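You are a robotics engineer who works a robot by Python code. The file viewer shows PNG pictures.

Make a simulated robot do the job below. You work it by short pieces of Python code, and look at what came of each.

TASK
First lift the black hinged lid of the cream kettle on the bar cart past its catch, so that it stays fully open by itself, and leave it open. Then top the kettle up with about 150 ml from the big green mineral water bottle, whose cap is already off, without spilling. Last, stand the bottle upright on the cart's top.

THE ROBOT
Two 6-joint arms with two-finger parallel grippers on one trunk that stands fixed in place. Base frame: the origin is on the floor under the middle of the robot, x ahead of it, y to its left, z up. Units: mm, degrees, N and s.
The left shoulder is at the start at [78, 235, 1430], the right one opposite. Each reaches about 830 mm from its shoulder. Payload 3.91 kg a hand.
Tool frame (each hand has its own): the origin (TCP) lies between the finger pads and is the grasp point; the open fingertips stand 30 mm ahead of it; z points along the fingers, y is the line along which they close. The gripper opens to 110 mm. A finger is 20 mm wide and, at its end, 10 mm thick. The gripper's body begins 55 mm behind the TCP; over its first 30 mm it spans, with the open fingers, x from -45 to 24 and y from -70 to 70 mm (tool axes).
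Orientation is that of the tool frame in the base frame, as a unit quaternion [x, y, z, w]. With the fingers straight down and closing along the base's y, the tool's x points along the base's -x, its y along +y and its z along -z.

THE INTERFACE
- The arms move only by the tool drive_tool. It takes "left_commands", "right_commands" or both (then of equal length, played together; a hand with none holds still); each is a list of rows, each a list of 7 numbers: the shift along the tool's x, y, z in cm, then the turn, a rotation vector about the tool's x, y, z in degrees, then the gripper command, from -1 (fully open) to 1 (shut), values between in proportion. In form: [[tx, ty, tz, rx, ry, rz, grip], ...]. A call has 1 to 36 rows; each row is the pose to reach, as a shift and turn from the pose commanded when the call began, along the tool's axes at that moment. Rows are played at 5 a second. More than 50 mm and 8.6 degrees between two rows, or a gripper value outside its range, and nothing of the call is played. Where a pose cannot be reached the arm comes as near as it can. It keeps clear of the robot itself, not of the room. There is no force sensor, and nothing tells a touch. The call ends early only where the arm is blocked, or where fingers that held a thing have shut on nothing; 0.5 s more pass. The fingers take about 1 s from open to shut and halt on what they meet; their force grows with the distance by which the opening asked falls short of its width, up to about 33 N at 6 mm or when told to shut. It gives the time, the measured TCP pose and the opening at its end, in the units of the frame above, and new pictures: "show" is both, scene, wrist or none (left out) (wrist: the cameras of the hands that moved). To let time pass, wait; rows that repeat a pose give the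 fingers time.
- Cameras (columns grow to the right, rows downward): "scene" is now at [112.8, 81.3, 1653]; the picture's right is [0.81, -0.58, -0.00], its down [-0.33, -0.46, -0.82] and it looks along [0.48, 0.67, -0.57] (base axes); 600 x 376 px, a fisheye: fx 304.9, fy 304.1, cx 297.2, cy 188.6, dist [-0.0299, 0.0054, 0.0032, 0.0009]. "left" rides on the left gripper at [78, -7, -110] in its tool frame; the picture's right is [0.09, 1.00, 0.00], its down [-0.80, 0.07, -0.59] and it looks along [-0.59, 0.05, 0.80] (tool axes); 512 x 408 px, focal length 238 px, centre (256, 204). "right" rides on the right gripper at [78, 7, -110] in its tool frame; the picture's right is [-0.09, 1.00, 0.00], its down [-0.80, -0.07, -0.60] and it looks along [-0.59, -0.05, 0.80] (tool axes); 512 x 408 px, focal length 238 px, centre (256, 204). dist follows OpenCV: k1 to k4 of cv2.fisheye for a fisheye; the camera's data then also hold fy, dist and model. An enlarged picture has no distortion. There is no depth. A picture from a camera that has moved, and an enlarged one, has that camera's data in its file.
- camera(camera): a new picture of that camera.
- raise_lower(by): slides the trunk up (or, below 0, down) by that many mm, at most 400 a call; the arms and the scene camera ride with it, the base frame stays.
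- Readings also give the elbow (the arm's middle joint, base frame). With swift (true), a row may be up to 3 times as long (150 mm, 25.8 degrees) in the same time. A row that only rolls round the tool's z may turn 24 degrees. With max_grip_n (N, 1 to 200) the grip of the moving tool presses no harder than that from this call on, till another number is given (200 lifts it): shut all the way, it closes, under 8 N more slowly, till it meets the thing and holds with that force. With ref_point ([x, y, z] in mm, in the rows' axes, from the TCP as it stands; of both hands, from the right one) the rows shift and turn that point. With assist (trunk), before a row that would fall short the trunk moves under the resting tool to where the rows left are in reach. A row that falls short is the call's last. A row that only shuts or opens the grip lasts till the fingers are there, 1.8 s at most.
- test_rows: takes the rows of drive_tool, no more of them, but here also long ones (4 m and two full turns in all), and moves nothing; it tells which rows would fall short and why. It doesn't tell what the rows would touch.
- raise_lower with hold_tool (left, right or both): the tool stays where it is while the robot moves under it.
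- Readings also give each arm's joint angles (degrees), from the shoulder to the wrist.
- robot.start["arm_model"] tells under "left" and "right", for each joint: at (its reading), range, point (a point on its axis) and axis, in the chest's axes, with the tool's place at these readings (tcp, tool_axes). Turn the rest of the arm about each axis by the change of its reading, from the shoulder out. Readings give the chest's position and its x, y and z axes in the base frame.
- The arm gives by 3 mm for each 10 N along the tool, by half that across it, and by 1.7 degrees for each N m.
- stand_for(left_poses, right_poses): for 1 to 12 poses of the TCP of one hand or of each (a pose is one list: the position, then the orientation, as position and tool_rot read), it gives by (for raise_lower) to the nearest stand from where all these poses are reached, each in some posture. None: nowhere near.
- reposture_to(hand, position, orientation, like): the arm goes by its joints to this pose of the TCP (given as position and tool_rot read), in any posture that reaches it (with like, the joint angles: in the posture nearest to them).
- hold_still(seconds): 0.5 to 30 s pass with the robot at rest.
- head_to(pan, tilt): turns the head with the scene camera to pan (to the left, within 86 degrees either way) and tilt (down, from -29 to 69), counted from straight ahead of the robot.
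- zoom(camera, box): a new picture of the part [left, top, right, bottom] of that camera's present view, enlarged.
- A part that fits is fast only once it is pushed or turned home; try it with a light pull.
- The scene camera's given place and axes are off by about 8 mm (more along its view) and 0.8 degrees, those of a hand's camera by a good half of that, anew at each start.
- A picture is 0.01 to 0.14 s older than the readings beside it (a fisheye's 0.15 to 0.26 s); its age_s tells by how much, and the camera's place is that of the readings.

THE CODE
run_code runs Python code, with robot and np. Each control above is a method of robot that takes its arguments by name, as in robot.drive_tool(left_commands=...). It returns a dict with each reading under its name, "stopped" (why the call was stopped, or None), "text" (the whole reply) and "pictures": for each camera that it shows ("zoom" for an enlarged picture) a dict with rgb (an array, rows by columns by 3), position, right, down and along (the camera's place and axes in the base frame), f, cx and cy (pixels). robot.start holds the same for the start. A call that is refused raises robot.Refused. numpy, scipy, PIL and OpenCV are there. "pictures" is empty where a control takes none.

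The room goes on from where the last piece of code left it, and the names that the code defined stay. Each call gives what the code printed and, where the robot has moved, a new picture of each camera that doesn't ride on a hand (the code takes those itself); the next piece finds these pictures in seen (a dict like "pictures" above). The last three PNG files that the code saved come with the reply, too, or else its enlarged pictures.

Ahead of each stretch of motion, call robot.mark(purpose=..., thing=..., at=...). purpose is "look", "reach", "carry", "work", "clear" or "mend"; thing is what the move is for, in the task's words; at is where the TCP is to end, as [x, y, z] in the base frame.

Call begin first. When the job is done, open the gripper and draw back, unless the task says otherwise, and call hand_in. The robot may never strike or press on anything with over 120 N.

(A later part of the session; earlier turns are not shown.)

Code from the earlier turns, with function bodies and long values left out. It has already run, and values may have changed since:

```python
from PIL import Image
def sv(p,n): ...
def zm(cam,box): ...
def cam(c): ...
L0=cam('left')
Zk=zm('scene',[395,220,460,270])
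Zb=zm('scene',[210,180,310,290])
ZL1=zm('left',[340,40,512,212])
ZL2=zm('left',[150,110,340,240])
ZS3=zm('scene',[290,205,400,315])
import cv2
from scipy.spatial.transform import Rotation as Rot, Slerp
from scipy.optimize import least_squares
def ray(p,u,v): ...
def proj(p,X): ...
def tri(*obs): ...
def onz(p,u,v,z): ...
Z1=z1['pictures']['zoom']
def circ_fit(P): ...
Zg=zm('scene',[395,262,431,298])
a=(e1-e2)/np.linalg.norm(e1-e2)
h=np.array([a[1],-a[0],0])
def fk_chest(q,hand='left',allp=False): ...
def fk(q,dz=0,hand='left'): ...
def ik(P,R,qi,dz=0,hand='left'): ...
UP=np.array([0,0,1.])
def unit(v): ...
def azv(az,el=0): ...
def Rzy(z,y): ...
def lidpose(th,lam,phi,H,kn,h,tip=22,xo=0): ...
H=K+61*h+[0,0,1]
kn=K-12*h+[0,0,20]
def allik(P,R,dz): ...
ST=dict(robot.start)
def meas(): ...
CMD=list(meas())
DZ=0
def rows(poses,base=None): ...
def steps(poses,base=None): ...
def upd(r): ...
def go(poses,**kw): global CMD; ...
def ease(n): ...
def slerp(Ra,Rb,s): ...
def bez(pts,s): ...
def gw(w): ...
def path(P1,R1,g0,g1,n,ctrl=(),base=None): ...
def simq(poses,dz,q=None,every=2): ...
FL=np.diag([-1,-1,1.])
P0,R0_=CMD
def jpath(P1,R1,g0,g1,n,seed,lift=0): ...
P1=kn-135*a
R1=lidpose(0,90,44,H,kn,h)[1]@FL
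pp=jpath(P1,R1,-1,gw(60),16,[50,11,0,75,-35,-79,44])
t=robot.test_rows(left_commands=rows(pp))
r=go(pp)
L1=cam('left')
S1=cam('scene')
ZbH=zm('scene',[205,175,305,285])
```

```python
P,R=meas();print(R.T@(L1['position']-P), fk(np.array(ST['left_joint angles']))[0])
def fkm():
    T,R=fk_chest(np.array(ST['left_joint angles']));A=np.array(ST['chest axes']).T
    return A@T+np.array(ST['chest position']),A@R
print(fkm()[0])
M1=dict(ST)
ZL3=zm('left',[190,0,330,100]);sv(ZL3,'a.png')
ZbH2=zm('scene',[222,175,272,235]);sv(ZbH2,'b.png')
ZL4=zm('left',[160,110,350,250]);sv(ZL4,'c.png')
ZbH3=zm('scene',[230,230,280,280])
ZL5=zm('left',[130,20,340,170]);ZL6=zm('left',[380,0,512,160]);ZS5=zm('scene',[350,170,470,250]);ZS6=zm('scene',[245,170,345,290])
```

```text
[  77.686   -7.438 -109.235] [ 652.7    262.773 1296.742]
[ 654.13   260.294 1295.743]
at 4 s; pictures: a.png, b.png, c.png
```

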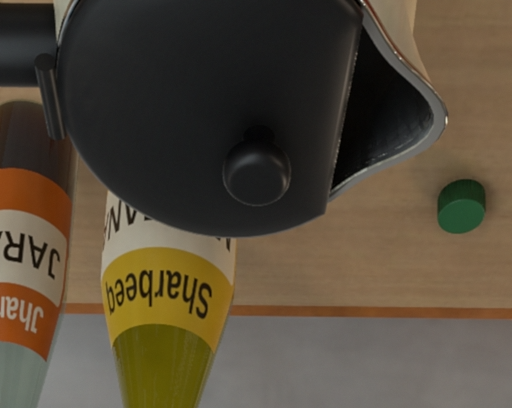

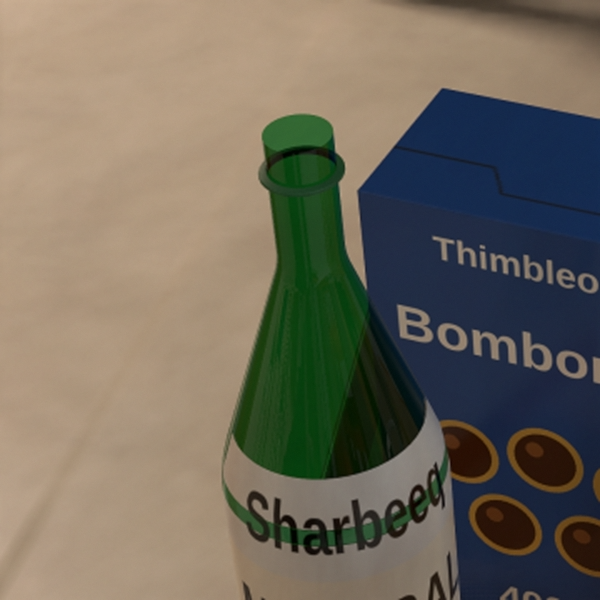

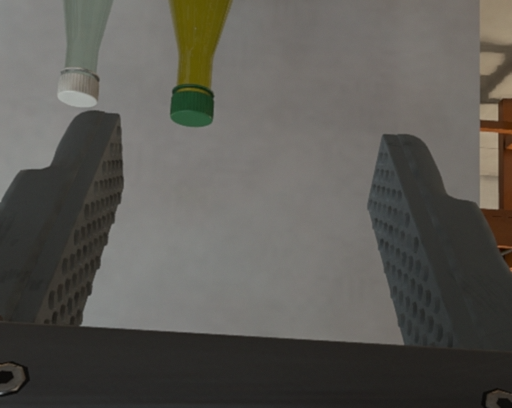

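```python
print('knob',tri((Zk,229,204),(ZL3,257,174)),'spout',tri((Zk,38,232),(ZL3,448,119)))
robot.mark(purpose='reach',thing='black hinged lid of the cream kettle',at=[660,263,1093])
r=robot.raise_lower(by=-200);upd(r);DZ=-200;print(r['text'])
CMD=list(meas())
L2=cam('left');S2=cam('scene');sv(L2,'a.png')
ZL7=zm('left',[170,110,350,230]);sv(ZL7,'b.png')
P,R=meas();print(R.T@(L2['position']-P),fkm()[0]);M2=dict(ST)
```

```text
knob (array([ 754.42 ,  356.496, 1072.875]), [0.2, 0.2]) spout (array([ 707.075,  402.479, 1046.529]), [1.0, 1.0])
clock: 7.5
left_position: [658.5, 263.1, 1094.2]
left_tool_rot: [-0.35, 0.857, 0.145, 0.349]
left_gripper_width: 59.0
left_joint angles: [49.6, 4.0, 0.0, 93.7, -29.1, -110.3, 36.1]
left_elbow: [368.5, 223.6, 1019.2]
right_position: [640.3, -235.5, 917.9]
right_tool_rot: [0.0, 1.0, -0.001, -0.001]
right_gripper_width: 110.0
right_joint angles: [47.3, 10.7, 0.0, 66.8, 12.8, -112.8, 7.8]
right_elbow: [362.1, -271.5, 1012.0]
trunk travel left (down, up): [-725.0, 215.0]
chest position: [5.6, 0.4, 1231.2]
chest axes: [[1.0, 0.0, -0.0049], [0.0, 1.0, 0.0002], [0.0049, -0.0002, 1.0]]
head pan, tilt: [54.4, 34.7]
[  77.516   -7.914 -109.736] [ 653.047  260.894 1098.215]
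at 7 s; pictures: scene, a.png, b.png
```

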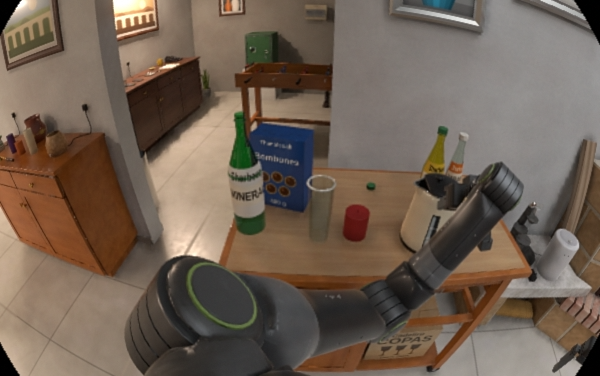

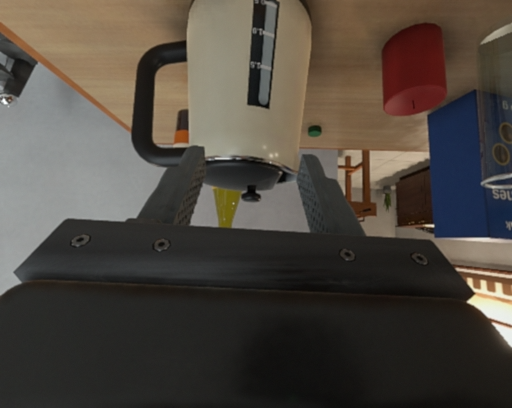

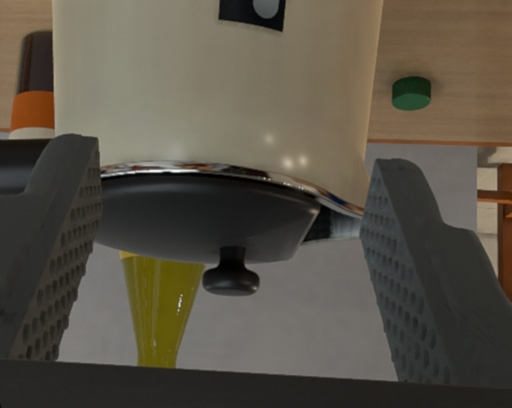

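```python
ZL8=zm('left',[215,150,305,215]);sv(ZL8,'a.png')
ZbL=zm('scene',[185,105,320,240]);sv(ZbL,'b.png')
ZS7=zm('scene',[295,115,480,250]);sv(ZS7,'c.png')
ZL9=zm('left',[180,0,330,115]);ZL10=zm('left',[370,10,512,250]);ZbL2=zm('scene',[225,192,275,242]);ZbL3=zm('scene',[213,105,278,175])
```

```text
at 7 s; pictures: a.png, b.png, c.png
```

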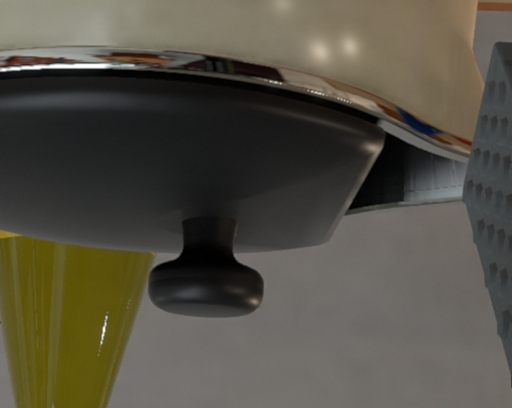

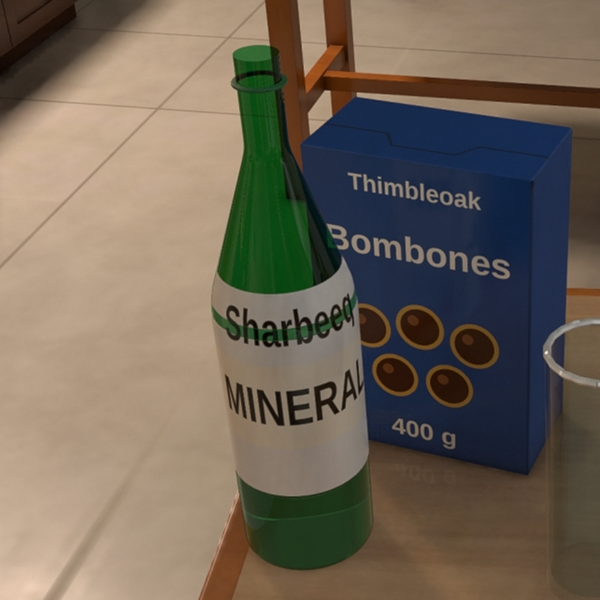

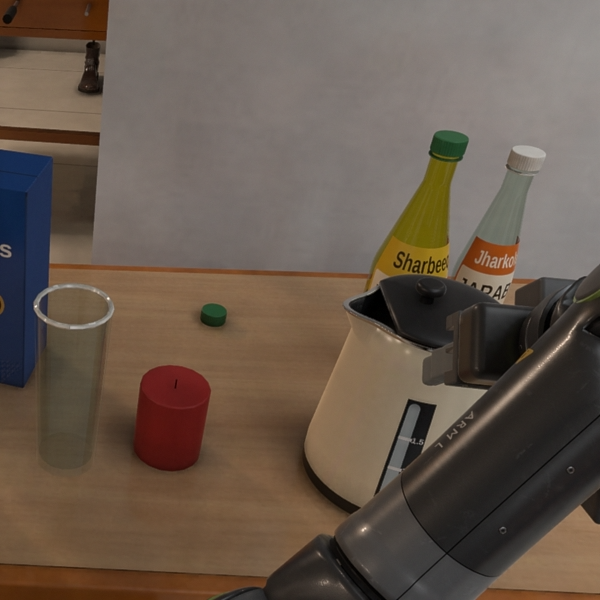

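```python
sv(ZS5,'a.png');sv(ZL9,'b.png');sv(ZL10,'c.png')
```

```text
at 7 s; pictures: a.png, b.png, c.png
```

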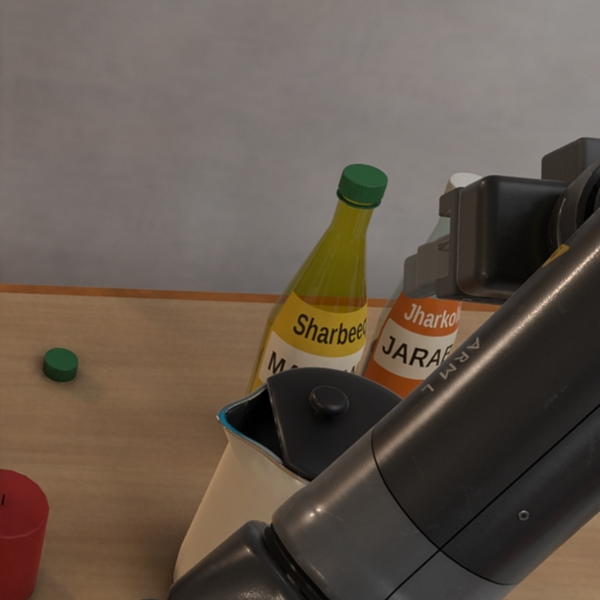

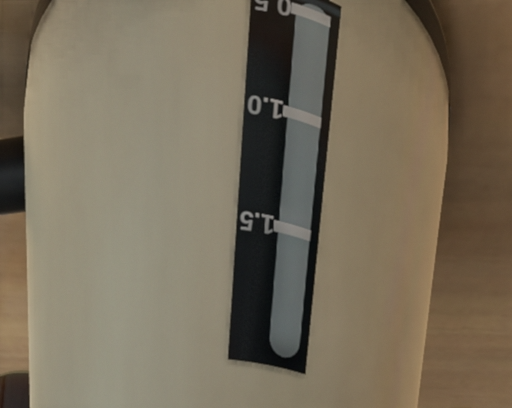

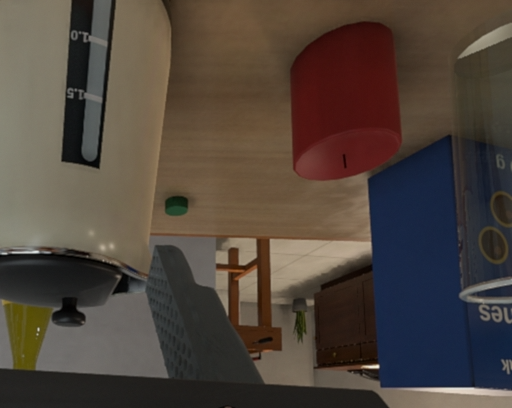

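```python
sv(ZbL2,'a.png');sv(ZbL3,'b.png');sv(ZL6,'c.png')
```

```text
at 7 s; pictures: a.png, b.png, c.png
```

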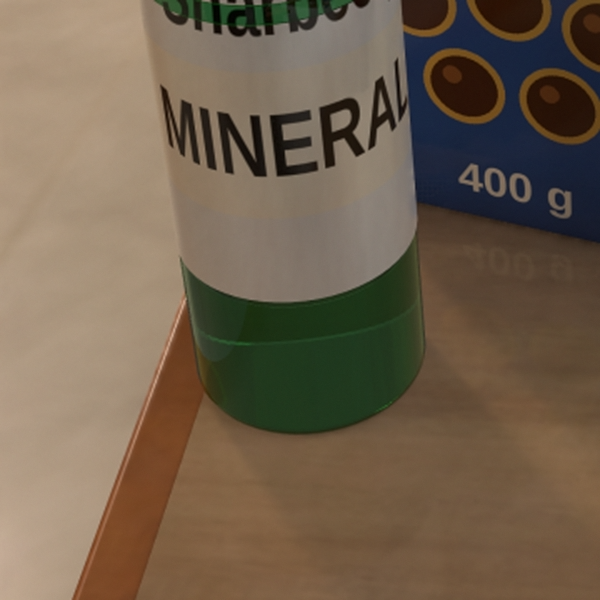

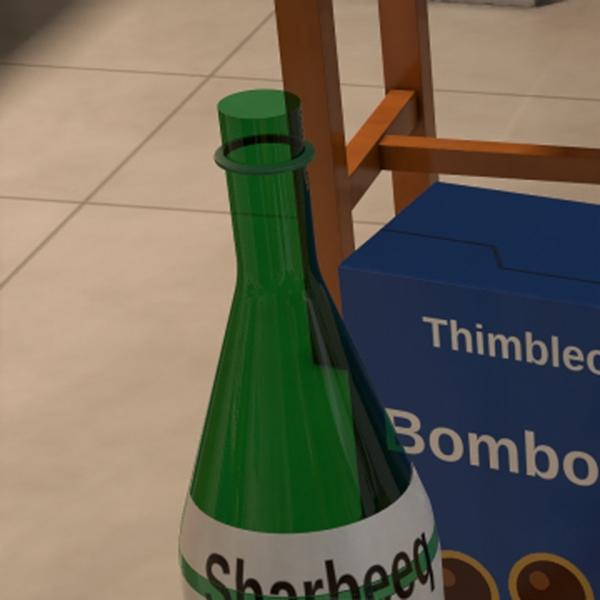

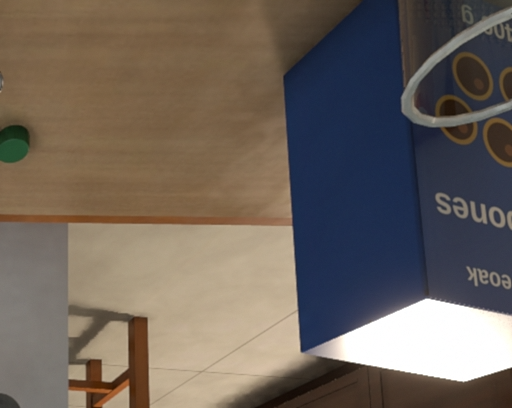

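```python
obs={
 'knob':[('s',Zk,229,206),('l',ZL3,257,172),('l',ZL8,206,288),('s',ZS7,431,287),('s',ZS5,329,401)],
 'chordfar':[('s',Zk,122,166),('l',ZL3,326,213),('l',ZL8,328,243),('s',ZS7,379,281),('s',ZS5,267,379)],
 'wick':[('s',ZS3,306.5,268),('l',ZL2,301,291),('l',ZL10,344.5,168),('s',ZS7,176.5,379)],
 'cap':[('s',ZS3,372,116),('l',ZL3,461.5,206),('l',ZL7,411.5,93.5),('s',ZS7,213.5,315),('s',ZS5,60.5,364.5)],
 'ycap':[('s',ZS5,363,185),('l',ZL4,192,108),('s',ZS7,449.5,144)],
 'wcap':[('l',ZL4,78.5,89),('s',ZS7,526.5,158),('s',Z1,407.5,176.5)],
 'boxTFR':[('s',ZbH,563,138),('s',ZbL,532,180),('l',ZL6,427,298)],
 'boxTBR':[('s',ZbL,572,127),('l',ZL6,301,352),('l',ZL10,380,387),('s',ZS7,53,157)],
 'boxTBL':[('s',ZbH,370,12),('s',ZbL,358,97),('l',ZL6,465,381),('s',ZbH2,444,88),('s',ZbL3,438,182)],
 'boxTFL':[('s',ZbH2,358,191),('s',ZbL3,338,266),('l',ZL1,479,377)],
 'boxBFR':[('s',ZS3,72,249),('l',ZL2,492,185),('s',ZbH,560,421),('s',ZbL,528,474),('l',ZL1,87,302)],
 'boxBBR':[('l',ZL6,284,76),('l',ZL10,368,178)],
 'choc1':[('s',Zb,388,286),('l',ZL1,226,284),('s',ZbL,395,375),('s',ZbH,413,314)],
 'choc2':[('s',Zb,416,241),('l',ZL1,225,324),('s',ZbL,420,326),('s',ZbH,440,269)],
 'choc3':[('s',Zb,476,264),('l',ZL6,456,120),('s',ZbL,474,346),('l',ZL10,494,245)],
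 'gTL':[('s',Zg,296,181),('l',ZL9,305,374),('s',ZS7,408,399)],
 'gTR':[('s',Zg,360,198),('l',ZL9,228,359),('s',ZS7,437,404)],
 'mouth':[('s',ZbH2,297.5,132),('s',ZbL3,259,103.5)],
 'hinge1':[('s',Zk,402,243),('l',ZL3,55,133)],
 'hinge2':[('s',Zk,421,294),('l',ZL3,44,61)],
}
def corr(p,c):
    A=np.c_[p['right'],p['down'],p['along']];A=Rot.from_matrix(A).as_matrix()
    B=A@Rot.from_rotvec(np.radians(c[3:6])).as_matrix()
    q=dict(p);q.update(position=np.array(p['position'])+A@c[:3],right=B[:,0],down=B[:,1],along=B[:,2]);return q
names=list(obs)
X0=np.array([tri(*[(p,u,v) for _,p,u,v in obs[n]])[0] for n in names])
# fingertips (inner corner on the camera side) in the hand camera
def tipobs(M,p,uvs):
    P=np.array(M['left_position']);R=Rot.from_quat(M['left_tool_rot']).as_matrix();w=M['left_gripper_width']
    P=np.array(p['position'])-R@np.array([78,-7,-110.])
    return [(p,P+R@np.array([10,s*w/2,30]),uv) for s,uv in zip((-1,1),uvs)]
tips=tipobs(M1,ZL4,[(119,114),(383,134)])+tipobs(robot.start,L0,[(162,143),(343,158)])
for p,X,uv in tips: print(proj(p,X),uv)
def res(x):
    cs={'s':x[:6],'l':x[6:12]};X=x[12:].reshape(-1,3);r=[]
    for n,Xi in zip(names,X):
        for c,p,u,v in obs[n]:
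            q=corr(p,cs[c]);d=np.linalg.norm(Xi-q['position'])
            o,dd=ray(q,u,v);e=np.cross(dd,Xi-o)
            r+=list(e/np.hypot(0.7,d*0.0015))
    r+=list(x[:6]/[5,5,8,.5,.5,.5])+list(x[6:12]/[3,3,4,.3,.3,.3])
    return np.array(r)
s=least_squares(res,np.r_[np.zeros(12),X0.ravel()],loss='soft_l1')
CS,CL=s.x[:6],s.x[6:12];PT=dict(zip(names,s.x[12:].reshape(-1,3)))
cov=np.linalg.inv(s.jac.T@s.jac);sd=np.sqrt(np.diag(cov))
print(CS,sd[:6]);print(CL,sd[6:12]);print(s.cost,len(s.fun))
for i,n in enumerate(names): print(n,PT[n],sd[12+3*i:15+3*i],tri(*[(corr(p,CS if c=='s' else CL),u,v) for c,p,u,v in obs[n]])[1])
```

```text
[[138.954 140.574]] (119, 114)
[[385.165 160.265]] (383, 134)
[[171.006 153.225]] (162, 143)
[[341.252 166.653]] (343, 158)
[-4.074 -4.214 -6.578  0.364 -0.305 -0.379] [4.079 4.451 3.932 0.205 0.234 0.172]
[ 1.589  4.905  4.542 -0.691  0.069  0.253] [3.037 3.847 2.977 0.229 0.241 0.143]
9.390145579022274 225
knob [ 762.138  369.05  1073.55 ] [2.214 3.77  3.812] [0.4, 0.4, 0.3, 0.5, 0.2]
chordfar [ 769.243  418.38  1053.305] [2.195 3.825 3.798] [0.1, 0.5, 0.9, 0.5, 0.6]
wick [618.831 512.144 944.867] [1.643 3.461 3.909] [0.5, 0.4, 0.3, 0.2]
cap [835.931 651.753 859.388] [2.77  4.615 4.371] [0.3, 0.7, 0.5, 0.3, 0.4]
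ycap [ 917.819  465.517 1135.19 ] [5.223 5.259 4.41 ] [0.6, 0.4, 0.2]
wcap [1024.214  433.892 1104.3  ] [8.952 6.142 5.553] [0.5, 0.5, 0.5]
boxTFR [ 553.661  677.937 1101.683] [1.945 3.943 3.945] [1.1, 0.3, 1.0]
boxTBR [ 625.898  729.292 1101.326] [1.91  3.925 3.605] [0.8, 0.3, 0.8, 0.4]
boxTBL [ 528.936  864.536 1102.658] [2.243 4.342 3.912] [0.3, 0.9, 0.1, 0.3, 0.5]
boxTFL [ 456.526  816.    1101.61 ] [4.075 8.604 6.448] [0.5, 0.2, 0.5]
boxBFR [554.235 679.018 854.614] [2.709 4.33  5.896] [0.7, 0.5, 0.5, 0.2, 1.1]
boxBBR [626.219 734.505 850.492] [2.142 7.124 5.216] [0.0, 0.0]
choc1 [491.975 765.819 922.259] [2.97  5.634 6.52 ] [0.3, 0.3, 0.1, 0.5]
choc2 [504.984 747.998 970.121] [3.169 5.513 6.241] [0.2, 0.5, 0.4, 0.6]
choc3 [529.429 713.347 962.202] [1.867 3.72  3.906] [0.4, 0.3, 0.2, 0.7]
gTL [711.394 334.199 996.627] [2.95  4.093 4.437] [0.2, 0.1, 0.3]
gTR [724.033 315.577 996.706] [3.413 4.178 4.638] [0.2, 0.4, 0.5]
mouth [ 388.866  718.155 1210.022] [3.908 7.816 5.12 ] [0.2, 0.2]
hinge1 [ 828.764  328.542 1048.083] [7.733 5.584 8.422] [0.2, 0.2]
hinge2 [ 804.399  306.747 1051.714] [7.084 5.144 8.258] [0.1, 0.1]
at 7 s; pictures: none, as the robot has not moved
```

```python
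def crop(p,box,k,n,gain=1.0,marks=()):
    l,t,r_,b=box
    im=cv2.resize(p['rgb'][t:b,l:r_],None,fx=k,fy=k,interpolation=cv2.INTER_CUBIC)
    im=np.clip(im.astype(float)*gain,0,255).astype(np.uint8)
    for u,v in marks: cv2.circle(im,(int((u-l)*k),int((v-t)*k)),2,(255,0,0),-1)
    Image.fromarray(im).save(n)
def fingerpts(M):
    P=np.array(M['left_position']);R=Rot.from_quat(M['left_tool_rot']).as_matrix();w=M['left_gripper_width']
    return np.array([P+R@np.array([x,s*w/2,30]) for s in (-1,1) for x in (-10,10)])
crop(Zb,(340,60,600,390),3,'a.png',1.8,proj(corr(Zb,CS),fingerpts(robot.start)))
crop(ZL7,(0,100,512,400),2,'b.png',1.8,proj(corr(ZL7,CL),fingerpts(M2)))
ZS8=zm('scene',[410,165,470,220])
crop(ZS8,(0,0,600,600),1.5,'c.png',1.6,proj(corr(ZS8,CS),fingerpts(M2)))
```

```text
at 7 s; pictures: a.png, b.png, c.png
```

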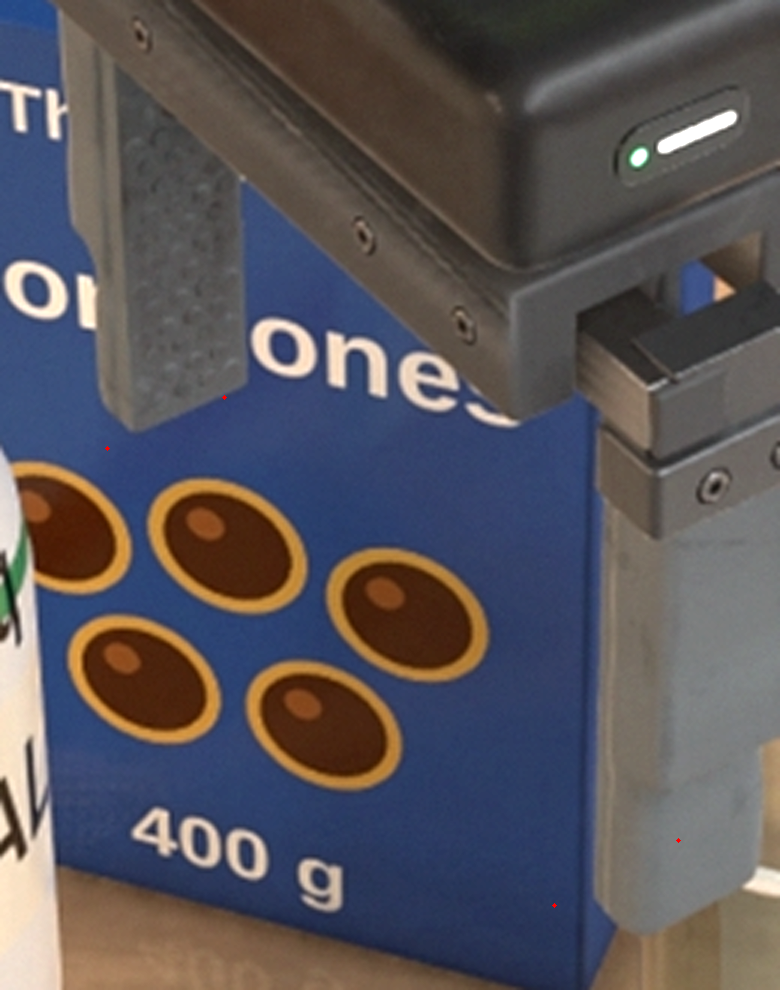

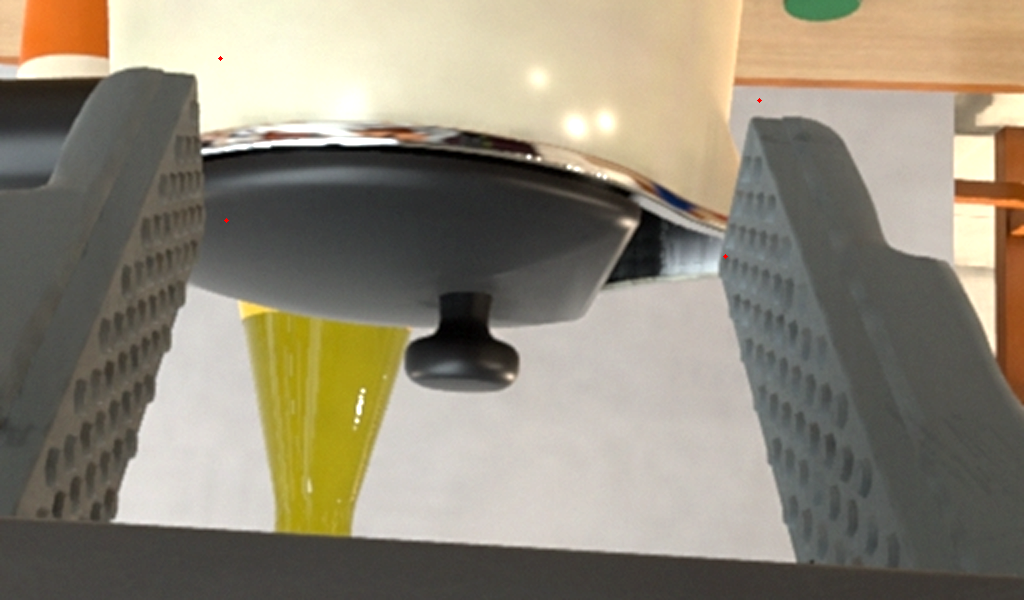

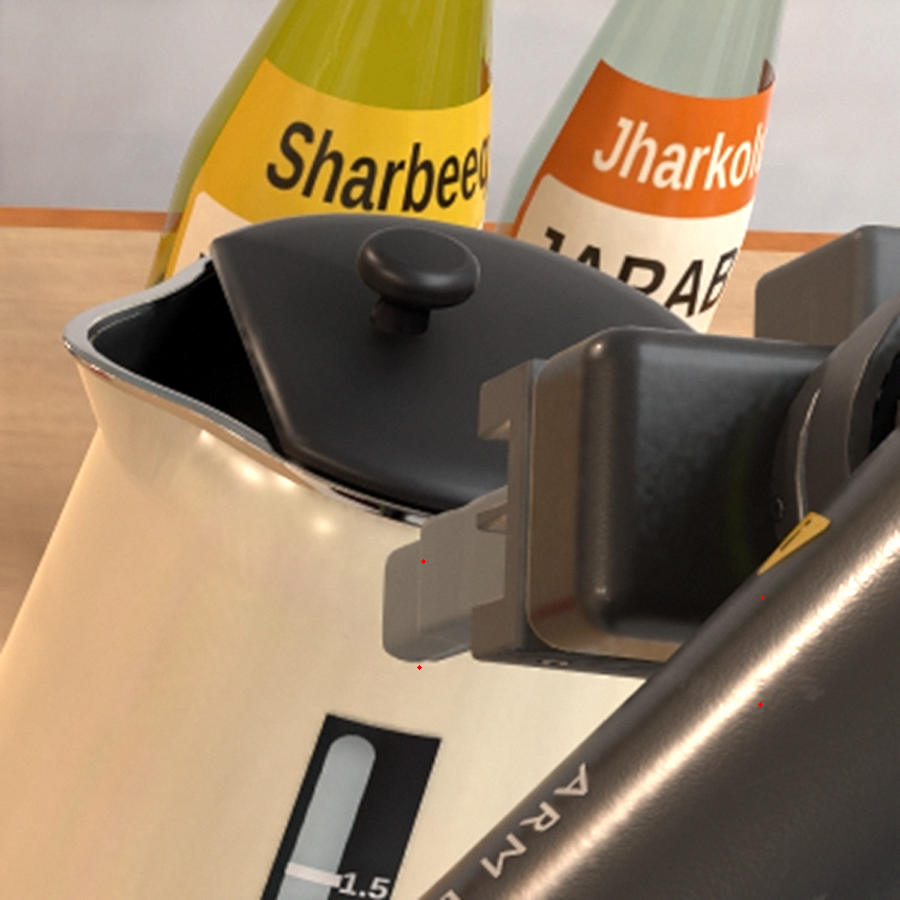

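```python
def toolpose_from_cam(p):
    Ac=np.array([[0.09,1,0],[-0.80,0.07,-0.59],[-0.59,0.05,0.80]]).T
    A0=np.c_[L0['right'],L0['down'],L0['along']]
    Ac=Rot.from_quat(robot.start['left_tool_rot']).as_matrix().T@A0
    R=Rot.from_matrix(np.c_[p['right'],p['down'],p['along']]@Ac.T).as_matrix()
    return np.array(p['position'])-R@np.array([78,-7,-110.]),R
Pc,Rc=toolpose_from_cam(ZL7);print(Pc,meas()[0],np.degrees(Rot.from_matrix(Rc@meas()[1].T).as_rotvec()))
fixed=[('l',ZL7,Pc+Rc@np.array([x,y*29.7,30]),uv,0.6) for x,y,uv in [(10,-1,(97,137.5)),(-10,-1,(102,216)),(10,1,(376.5,158.5)),(-10,1,(360,234))]]
Ps,Rs=toolpose_from_cam(L0);Ps=(Ps+np.array(robot.start['left_position']))/2
fixed+=[('s',Zb,Ps+Rs@np.array([x,y*55,30]),uv,2.0) for x,y,uv in [(10,1,(384.3,204.3)),(-10,1,(422.3,188.3)),(10,-1,(538.7,359))]]
obs['knob'].append(('s',ZS8,419/1.5,266/1.5));obs['chordfar'].append(('s',ZS8,211/1.5,243/1.5))
def res2(x):
    r=list(res(x));cs={'s':x[:6],'l':x[6:12]}
    for c,p,X,uv,sg in fixed:
        o,dd=ray(corr(p,cs[c]),*uv);r+=list(np.cross(dd,X-o)/sg)
    return np.array(r)
s=least_squares(res2,s.x,loss='soft_l1')
CS,CL=s.x[:6],s.x[6:12];PT=dict(zip(names,s.x[12:].reshape(-1,3)))
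cov=np.linalg.inv(s.jac.T@s.jac);sd=np.sqrt(np.diag(cov))
print(CS,sd[:6]);print(CL,sd[6:12]);print(s.cost,s.fun[-21:].reshape(-1,3))
for i,n in enumerate(names): print(n,PT[n],sd[12+3*i:15+3*i])
cs=lambda p:corr(p,CS);cl=lambda p:corr(p,CL)
lidS=[(160,150),(210,148),(280,162),(345,197),(395,248),(408,295),(392,340),(345,362),(280,365),(210,347)]
lidL=[(66,10),(57,50),(62,110),(85,165),(130,210),(190,232),(250,237),(300,227)]
for z in (1044,1047,1050,1053):
    print(z,circ_fit([onz(cs(Zk),u,v,z) for u,v in lidS])[:2],circ_fit([onz(cl(ZL3),u,v,z) for u,v in lidL])[:2])
e1=onz(cl(ZL3),326,213,1050);e2=onz(cl(ZL3),362,10,1050);print('chord az',np.degrees(np.arctan2(*(e1-e2)[1::-1])),np.linalg.norm(e1-e2))
e1=onz(cs(Zk),122,166,1050);e2=onz(cs(Zk),158,305,1050);print('chord az',np.degrees(np.arctan2(*(e1-e2)[1::-1])),np.linalg.norm(e1-e2))
```

```text
[ 659.657  262.683 1094.302] [ 658.5  263.1 1094.2] [-0.073 -0.051 -0.068]
[-7.214 -3.281 -4.781  0.375 -0.238 -0.465] [2.765 2.274 1.938 0.154 0.188 0.135]
[ 1.447  2.903  7.116 -0.759  0.342  0.244] [0.767 0.646 1.523 0.156 0.211 0.119]
13.869978973770007 [[-0.172  0.64   0.575]
 [ 0.402 -0.434  0.298]
 [-0.505 -0.004 -0.71 ]
 [ 0.401 -0.563 -1.008]
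 [-0.093  0.601  0.565]
 [ 0.019  0.353  0.374]
 [ 0.537  0.845  0.965]]
knob [ 762.994  371.775 1071.356] [1.62  1.858 1.159]
chordfar [ 769.852  421.235 1050.973] [1.679 1.985 1.311]
wick [618.854 514.694 942.465] [1.064 1.587 1.409]
cap [834.786 653.509 858.494] [2.344 3.019 2.579]
ycap [ 917.152  467.951 1133.87 ] [4.888 3.867 2.82 ]
wcap [1021.067  435.432 1104.293] [8.355 4.74  4.306]
boxTFR [ 552.938  680.72  1099.494] [1.471 2.581 1.847]
boxTBR [ 624.995  731.979 1099.43 ] [1.448 2.446 1.477]
boxTBL [ 527.419  866.058 1101.127] [1.792 3.057 2.028]
boxTFL [ 455.25   817.108 1100.138] [3.733 8.063 5.518]
boxBFR [554.084 681.671 852.109] [2.512 3.104 4.626]
boxBBR [625.31  737.001 848.495] [1.728 6.32  3.913]
choc1 [491.296 767.919 920.323] [2.73  4.81  5.402]
choc2 [503.921 749.525 968.772] [2.914 4.644 5.038]
choc3 [528.548 715.487 960.212] [1.368 2.225 1.778]
gTL [712.715 337.098 993.869] [2.461 2.521 2.148]
gTR [725.36  318.36  994.037] [2.94  2.618 2.431]
mouth [ 387.462  720.342 1208.138] [3.458 7.237 4.034]
hinge1 [ 829.02   331.036 1046.576] [7.472 4.464 7.547]
hinge2 [ 805.544  309.585 1049.341] [6.751 3.898 7.271]
1044 (array([775.894, 365.492]), np.float64(60.93504910104652)) (array([775.951, 367.501]), np.float64(61.60205928588983))
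1047 (array([772.622, 364.117]), np.float64(60.637534377379566)) (array([773.753, 365.369]), np.float64(60.929593350167345))
1050 (array([769.35 , 362.741]), np.float64(60.340019653713)) (array([771.555, 363.237]), np.float64(60.25712741442491))
1053 (array([766.078, 361.366]), np.float64(60.04250493005848)) (array([769.357, 361.105]), np.float64(59.58466147869566))
chord az 46.077220414854835 83.90435503898087
chord az 46.599221522351456 78.95567070559544
at 7 s; pictures: none, as the robot has not moved
```

```python
K=np.array([771.5,363.5,1049.]);h=azv(-43.7);a=np.cross(UP,h)
def onplane(p,u,v,X,n):
    o,d=ray(p,u,v);return o+d*((X-o)@n)/(d@n)
for p,uv in ((cs(Zk),(411.5,268.5)),(cl(ZL3),(49.5,98))):
    X=onplane(p,*uv,K,a);print('hinge',X,(X-K)@h)
for uv in [(149,286),(263,290),(206,309),(210,223)]:
    X=onplane(cl(ZL8),*uv,K,a);print('knob',X,(X-K)@h)
kn=PT['knob'].copy();H=K+62.5*h
def lp(th,phi,lam=90):
    P,R=lidpose(th,lam,phi,H,kn,h,tip=18,xo=-2.5);return P,R@FL
Pg,Rg=lp(0,86)
Ppre=Pg-32*a+[0,0,6]
P0,R0_=CMD
pp=[(bez([P0,P0+55*a+[0,0,-2],Ppre],s),slerp(R0_,Rg,1-(1-s)**1.3),gw(60-12*s)) for s in ease(10)]
print(steps(pp));q=simq(pp,DZ)
print([round((P+R@[10,0,30])[2]) for P,R,g in pp])
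arc=[(*lp(th,86+9*th/100),1) for th in range(0,111,10)]
simq(arc,DZ,q,1)
print(robot.test_rows(left_commands=rows(pp+arc))['text'])
```

```text
hinge [ 817.087  319.936 1047.536] 63.05549809411996
hinge [ 816.985  320.034 1048.219] 62.91370106595375
knob [ 771.599  363.405 1071.504] 0.13703550159746652
knob [ 754.589  379.661 1070.966] -23.391652866780337
knob [ 762.929  371.69  1075.617] -11.854781957938558
knob [ 763.052  371.573 1057.495] -11.684828064469194
(np.float64(15.242226734471323), np.float64(6.774950355564027))
0 [ 661.  265. 1094.] [  50.    4.    0.   92.  -30. -108.   37.] 0.0 elb [ 368.  224. 1019.] wr [ 564.  169. 1226.]
2 [ 675.  280. 1093.] [ 47.   3.   0.  91. -37. -97.  37.] 0.0 elb [ 356.  221. 1004.] wr [ 564.  169. 1200.]
4 [ 695.  301. 1090.] [ 43.   3.   0.  88. -46. -81.  41.] 0.0 elb [340. 224. 988.] wr [ 571.  174. 1158.]
6 [ 714.  321. 1085.] [ 41.   4.   0.  82. -55. -69.  50.] 0.0 elb [332. 232. 980.] wr [ 585.  186. 1117.]
8 [ 727.  334. 1082.] [ 41.   5.   0.  78. -61. -63.  56.] 0.0 elb [333. 240. 981.] wr [ 596.  197. 1096.]
9 [ 729.  336. 1081.] [ 41.   5.   0.  77. -61. -62.  57.] 0.0 elb [333. 241. 981.] wr [ 598.  199. 1094.]
[1066, 1067, 1068, 1069, 1070, 1071, 1071, 1070, 1069, 1069]
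0 [ 751.  359. 1075.] [ 44.   8.   0.  70. -60. -60.  61.] 0.0 elb [347. 258. 996.] wr [ 620.  222. 1088.]
1 [ 755.  355. 1087.] [ 45.   8.   0.  69. -61. -60.  51.] 0.0 elb [ 353.  254. 1002.] wr [ 625.  217. 1097.]
2 [ 760.  350. 1098.] [ 47.   8.   0.  68. -62. -60.  42.] 0.0 elb [ 359.  250. 1009.] wr [ 631.  211. 1105.]
3 [ 767.  343. 1108.] [ 48.   7.   0.  66. -64. -60.  32.] 0.0 elb [ 366.  246. 1016.] wr [ 637.  204. 1112.]
4 [ 775.  336. 1116.] [ 50.   7.   0.  64. -65. -59.  23.] 0.0 elb [ 372.  241. 1024.] wr [ 644.  198. 1117.]
5 [ 783.  327. 1122.] [ 52.   6.   0.  61. -66. -59.  15.] 0.0 elb [ 378.  236. 1032.] wr [ 651.  191. 1121.]
6 [ 793.  318. 1126.] [ 53.   6.   0.  59. -67. -58.   6.] 0.0 elb [ 384.  230. 1040.] wr [ 659.  184. 1123.]
7 [ 802.  309. 1127.] [ 55.   5.   0.  55. -68. -57.  -2.] 0.0 elb [ 389.  225. 1049.] wr [ 666.  177. 1125.]
8 [ 812.  300. 1126.] [ 57.   5.   0.  52. -69. -56. -11.] 0.0 elb [ 395.  220. 1058.] wr [ 673.  170. 1125.]
9 [ 821.  291. 1123.] [ 59.   4.   0.  48. -70. -55. -19.] 0.0 elb [ 400.  215. 1067.] wr [ 681.  163. 1123.]
10 [ 830.  283. 1118.] [ 61.   4.   0.  44. -70. -54. -26.] 0.0 elb [ 405.  209. 1077.] wr [ 688.  157. 1121.]
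11 [ 838.  275. 1111.] [ 63.   4.   0.  39. -71. -53. -34.] 0.0 elb [ 410.  204. 1088.] wr [ 694.  151. 1118.]
every row is in reach
at 7 s; pictures: scene
```

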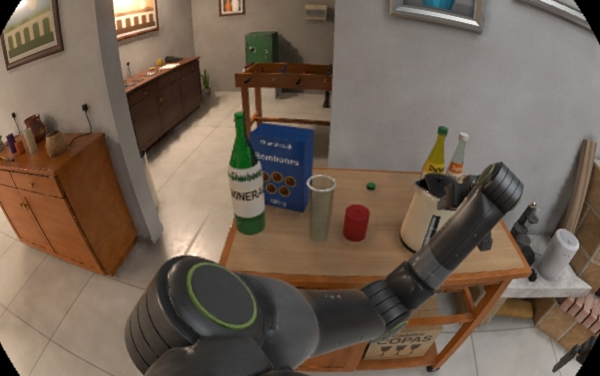

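```python
H=K+63*h+[0,0,-1]
robot.mark(purpose='reach',thing='black hinged lid of the cream kettle',at=[float(x) for x in Pg])
r=go(pp)
L3=cam('left');sv(L3,'a.png');M3=dict(ST)
ZL11=zm('left',[180,90,330,200]);crop(ZL11,(0,0,512,408),2,'b.png',1.6,proj(cl(ZL11),np.r_[[kn],fingerpts(ST)]))
ZS9=zm('scene',[410,160,470,215]);crop(ZS9,(0,0,600,600),1.5,'c.png',1.6,proj(cs(ZS9),np.r_[[kn],fingerpts(ST)]))
print(toolpose_from_cam(L3)[0])
```

```text
stopped None t 9.7 P [ 729.4  335.3 1078.7] err [ 0.799 -0.484 -2.405] rot err [-0.493  0.195 -0.13 ] w 49.2 q [40.5, 5.1, 0.0, 78.8, -60.3, -62.8, 56.0]
[ 729.149  334.922 1078.781]
at 10 s; pictures: scene, a.png, b.png, c.png
```

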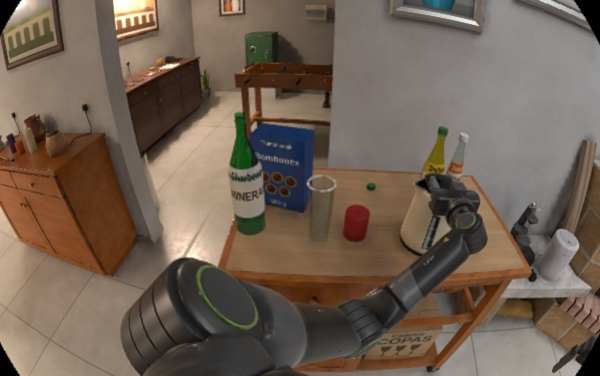

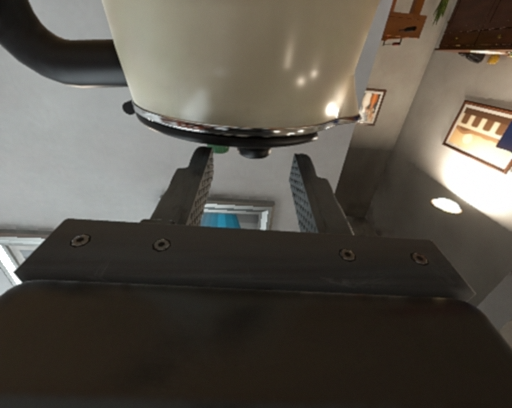

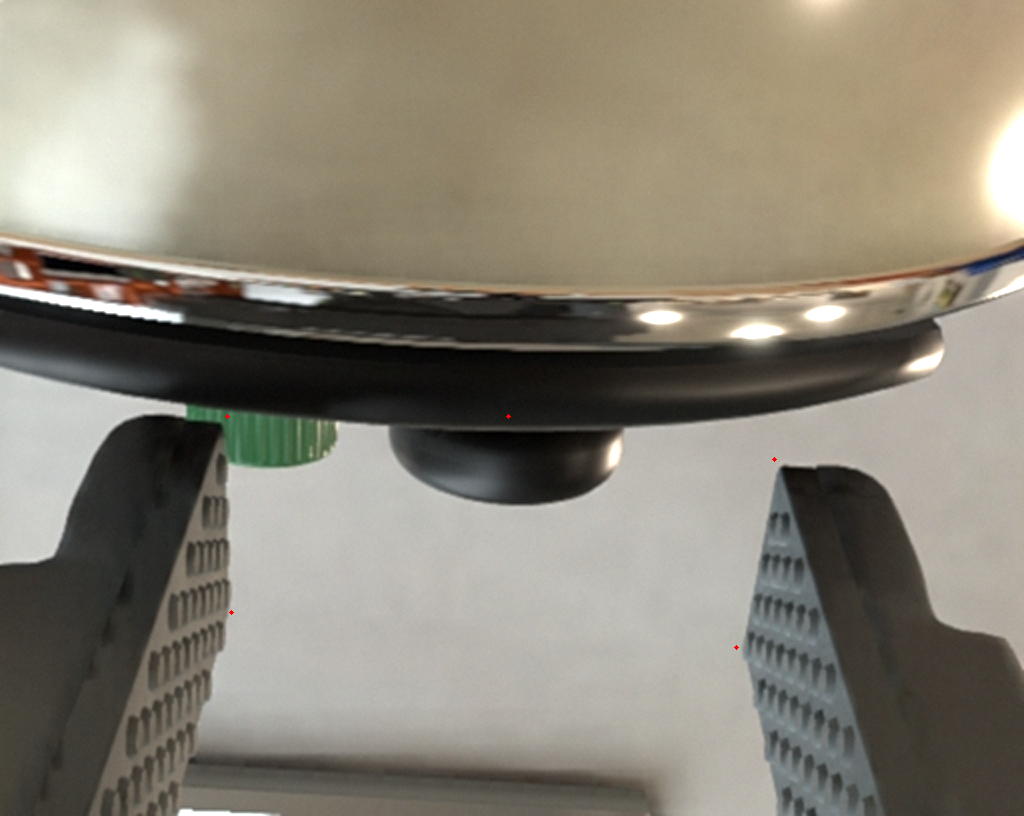

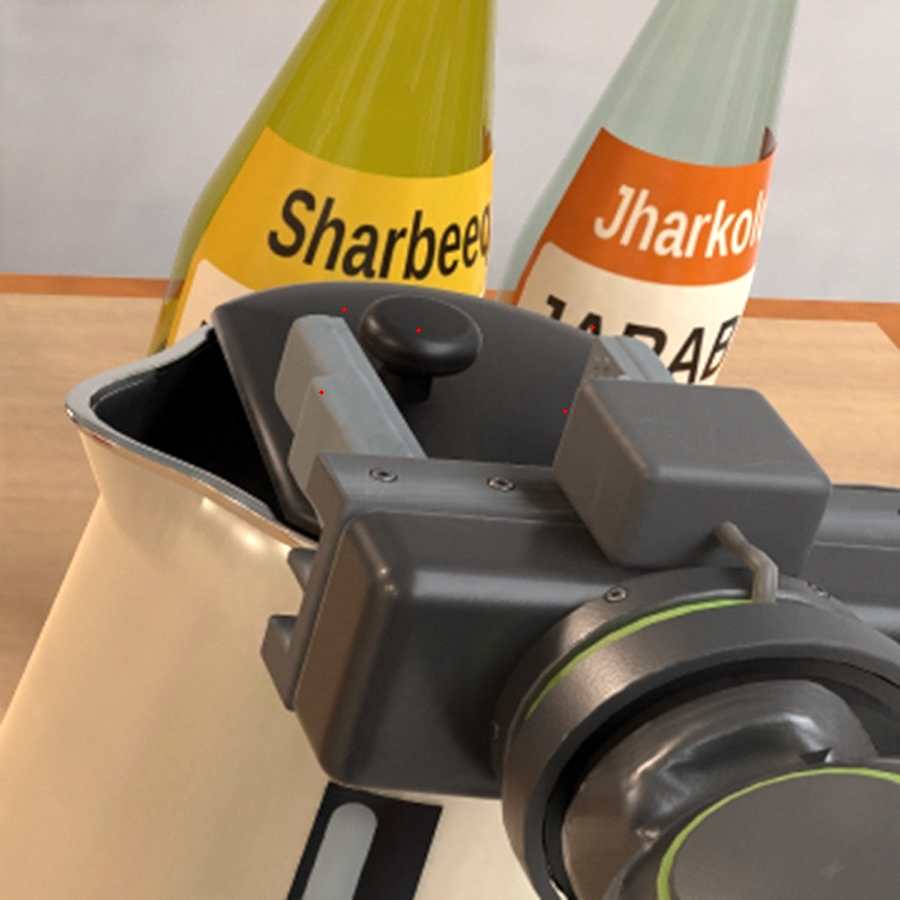

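```python
def rebase():
    global CMD
    P,R=meas();Pc,Rc=toolpose_from_cam(cam('left'));CMD=[(P+Pc)/2,slerp(R,Rc,.5)]
rebase()
def lp(th,phi,lam=90):
    P,R=lidpose(th,lam,phi,H,kn,h,tip=19,xo=-1.5);return P,R@FL
Pg,Rg=lp(0,86)
pp=path(Pg,Rg,gw(48),gw(38),5)+[(Pg,Rg,1)]
r=go(pp,max_grip_n=12)
L4=cam('left');sv(L4,'a.png');M4=dict(ST)
ZL12=zm('left',[180,110,330,220]);crop(ZL12,(0,0,512,408),1.5,'b.png',1.6,proj(cl(ZL12),np.r_[[kn],fingerpts(ST)]))
ZS10=zm('scene',[410,160,470,215]);crop(ZS10,(0,0,600,600),1.5,'c.png',1.6,proj(cs(ZS10),np.r_[[kn],fingerpts(ST)]))
ZS11=zm('scene',[390,140,500,260])
print(toolpose_from_cam(L4)[0])
```

```text
stopped None t 12.8 P [ 749.8  357.1 1075.1] err [-0.172 -1.048  0.923] rot err [ 0.109 -0.162  0.12 ] w 23.1 q [42.9, 8.2, 0.0, 72.3, -59.8, -60.2, 60.0]
[ 750.847  357.813 1075.583]
at 13 s; pictures: scene, a.png, b.png, c.png
```

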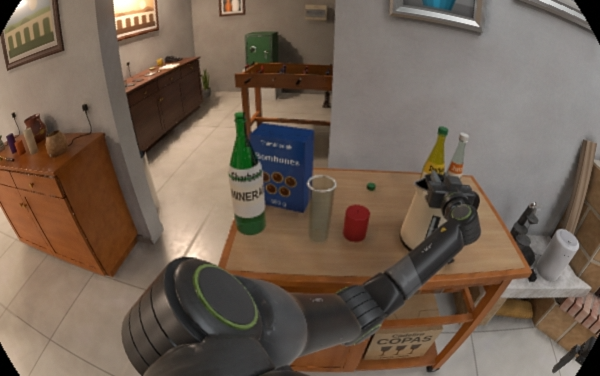

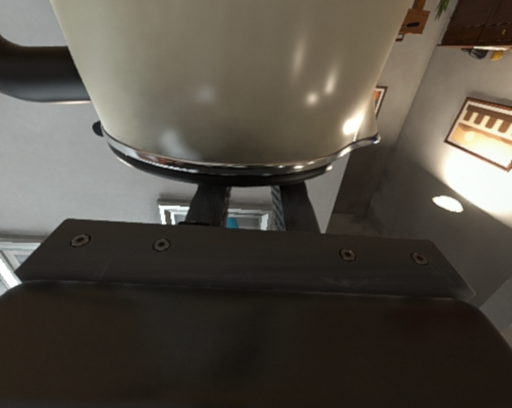

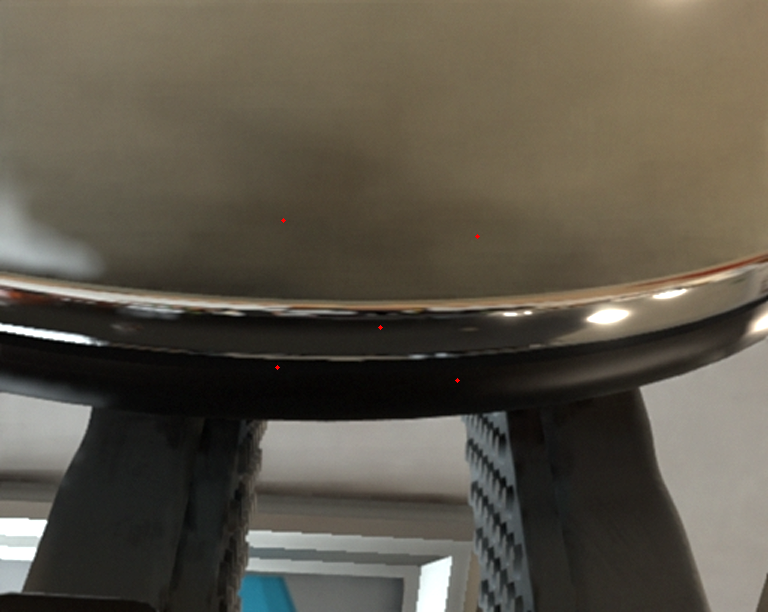

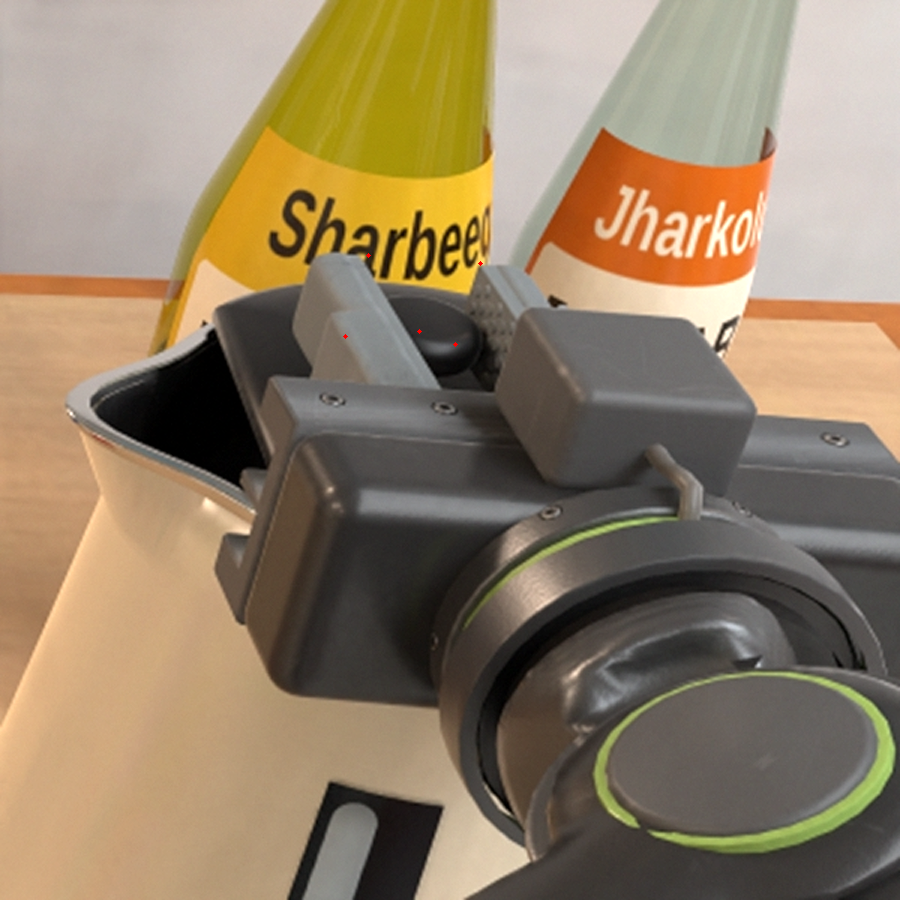

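```python
phi=lambda th:86+6*th/100
robot.mark(purpose='work',thing='black hinged lid of the cream kettle',at=[float(x) for x in lp(70,phi(70))[0]])
arc=[(*lp(th,phi(th)),1) for th in 70*ease(16)]
print(steps(arc))
r=go(arc)
L5=cam('left');sv(L5,'a.png');M5=dict(ST)
ZS12=zm('scene',[390,140,500,260]);Image.fromarray(np.hstack([ZS11['rgb'],ZS12['rgb']])).save('b.png')
print(ZS11['position'],ZS12['position'])
```

```text
(np.float64(8.886320763407136), np.float64(6.540048039162804))
stopped None t 16.2 P [ 801.6  305.6 1127.1] err [-0.719 -2.308  0.27 ] rot err [0.374 0.134 0.191] w 23.1 q [55.6, 4.7, 0.0, 56.2, -68.8, -59.5, -3.2]
[ 113.9   79.  1453.1] [ 113.8   78.1 1453.1]
at 16 s; pictures: scene, a.png, b.png
```

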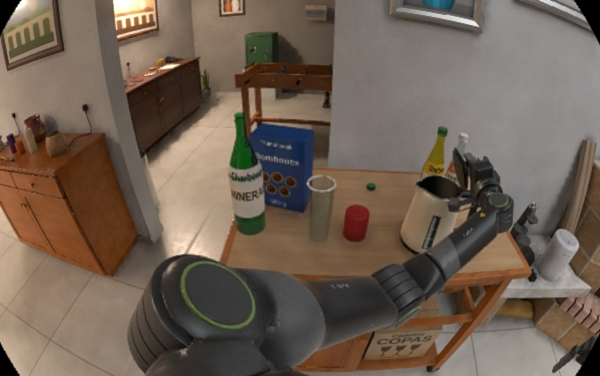

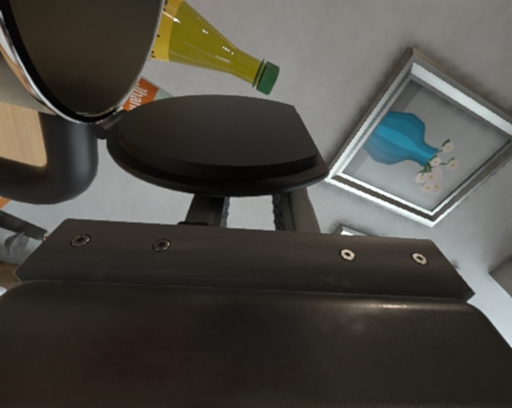

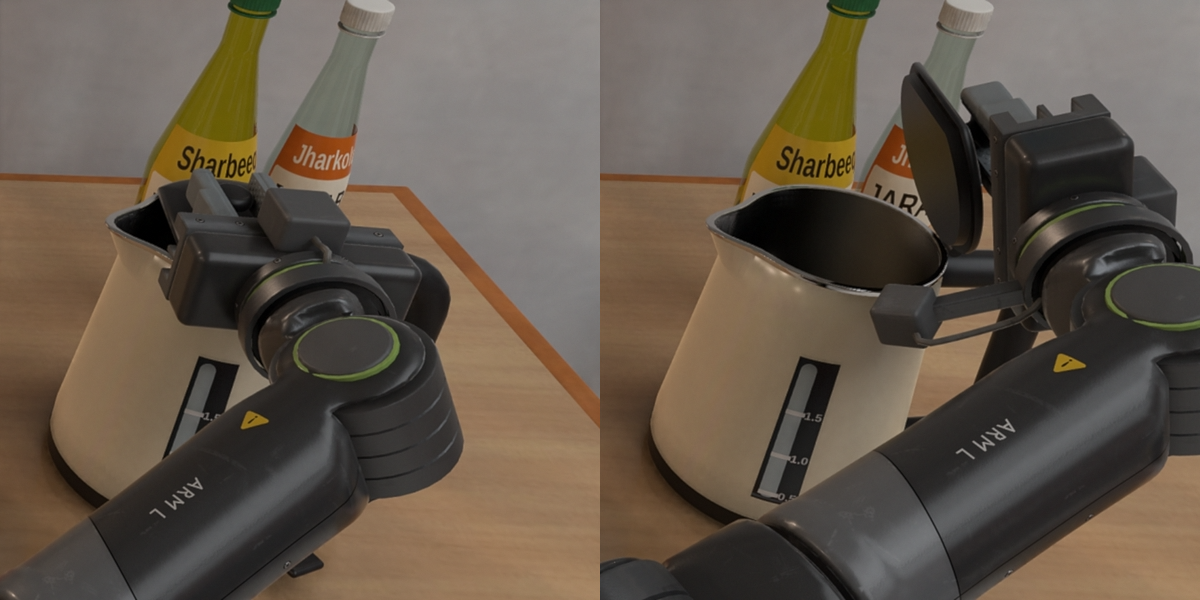

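```python
def shift(A,B,box):
    l,t,r_,b=box;ga=cv2.cvtColor(A['rgb'],cv2.COLOR_RGB2GRAY);gb=cv2.cvtColor(B['rgb'],cv2.COLOR_RGB2GRAY)
    m=cv2.matchTemplate(gb,ga[t:b,l:r_],cv2.TM_CCOEFF_NORMED);_,mx,_,loc=cv2.minMaxLoc(m);return loc[0]-l,loc[1]-t,round(mx,2)
def kchk(Z): print('spout',shift(ZS12,Z,(95,185,190,280)),'base',shift(ZS12,Z,(40,410,110,500)),'gauge',shift(ZS12,Z,(165,350,245,470)),'ref',shift(ZS12,Z,(150,60,270,180)))
robot.mark(purpose='work',thing='black hinged lid of the cream kettle',at=[float(x) for x in lp(85,phi(85))[0]])
r=go([(*lp(th,phi(th)),1) for th in 70+15*ease(5)])
L6=cam('left');Image.fromarray(np.hstack([L5['rgb'],L6['rgb']])).save('a.png')
ZS13=zm('scene',[390,140,500,260]);Image.fromarray(np.hstack([ZS12['rgb'],ZS13['rgb']])).save('b.png');kchk(ZS13)
```

```text
stopped None t 17.5 P [ 816.7  293.4 1125.8] err [-0.197 -0.549  1.084] rot err [ 0.062 -0.328  0.321] w 23.2 q [58.6, 3.9, 0.0, 49.7, -71.2, -58.3, -13.4]
spout (2, 0, 0.99) base (2, 0, 1.0) gauge (4, 0, 0.99) ref (0, 0, 0.99)
at 17 s; pictures: scene, a.png, b.png
```

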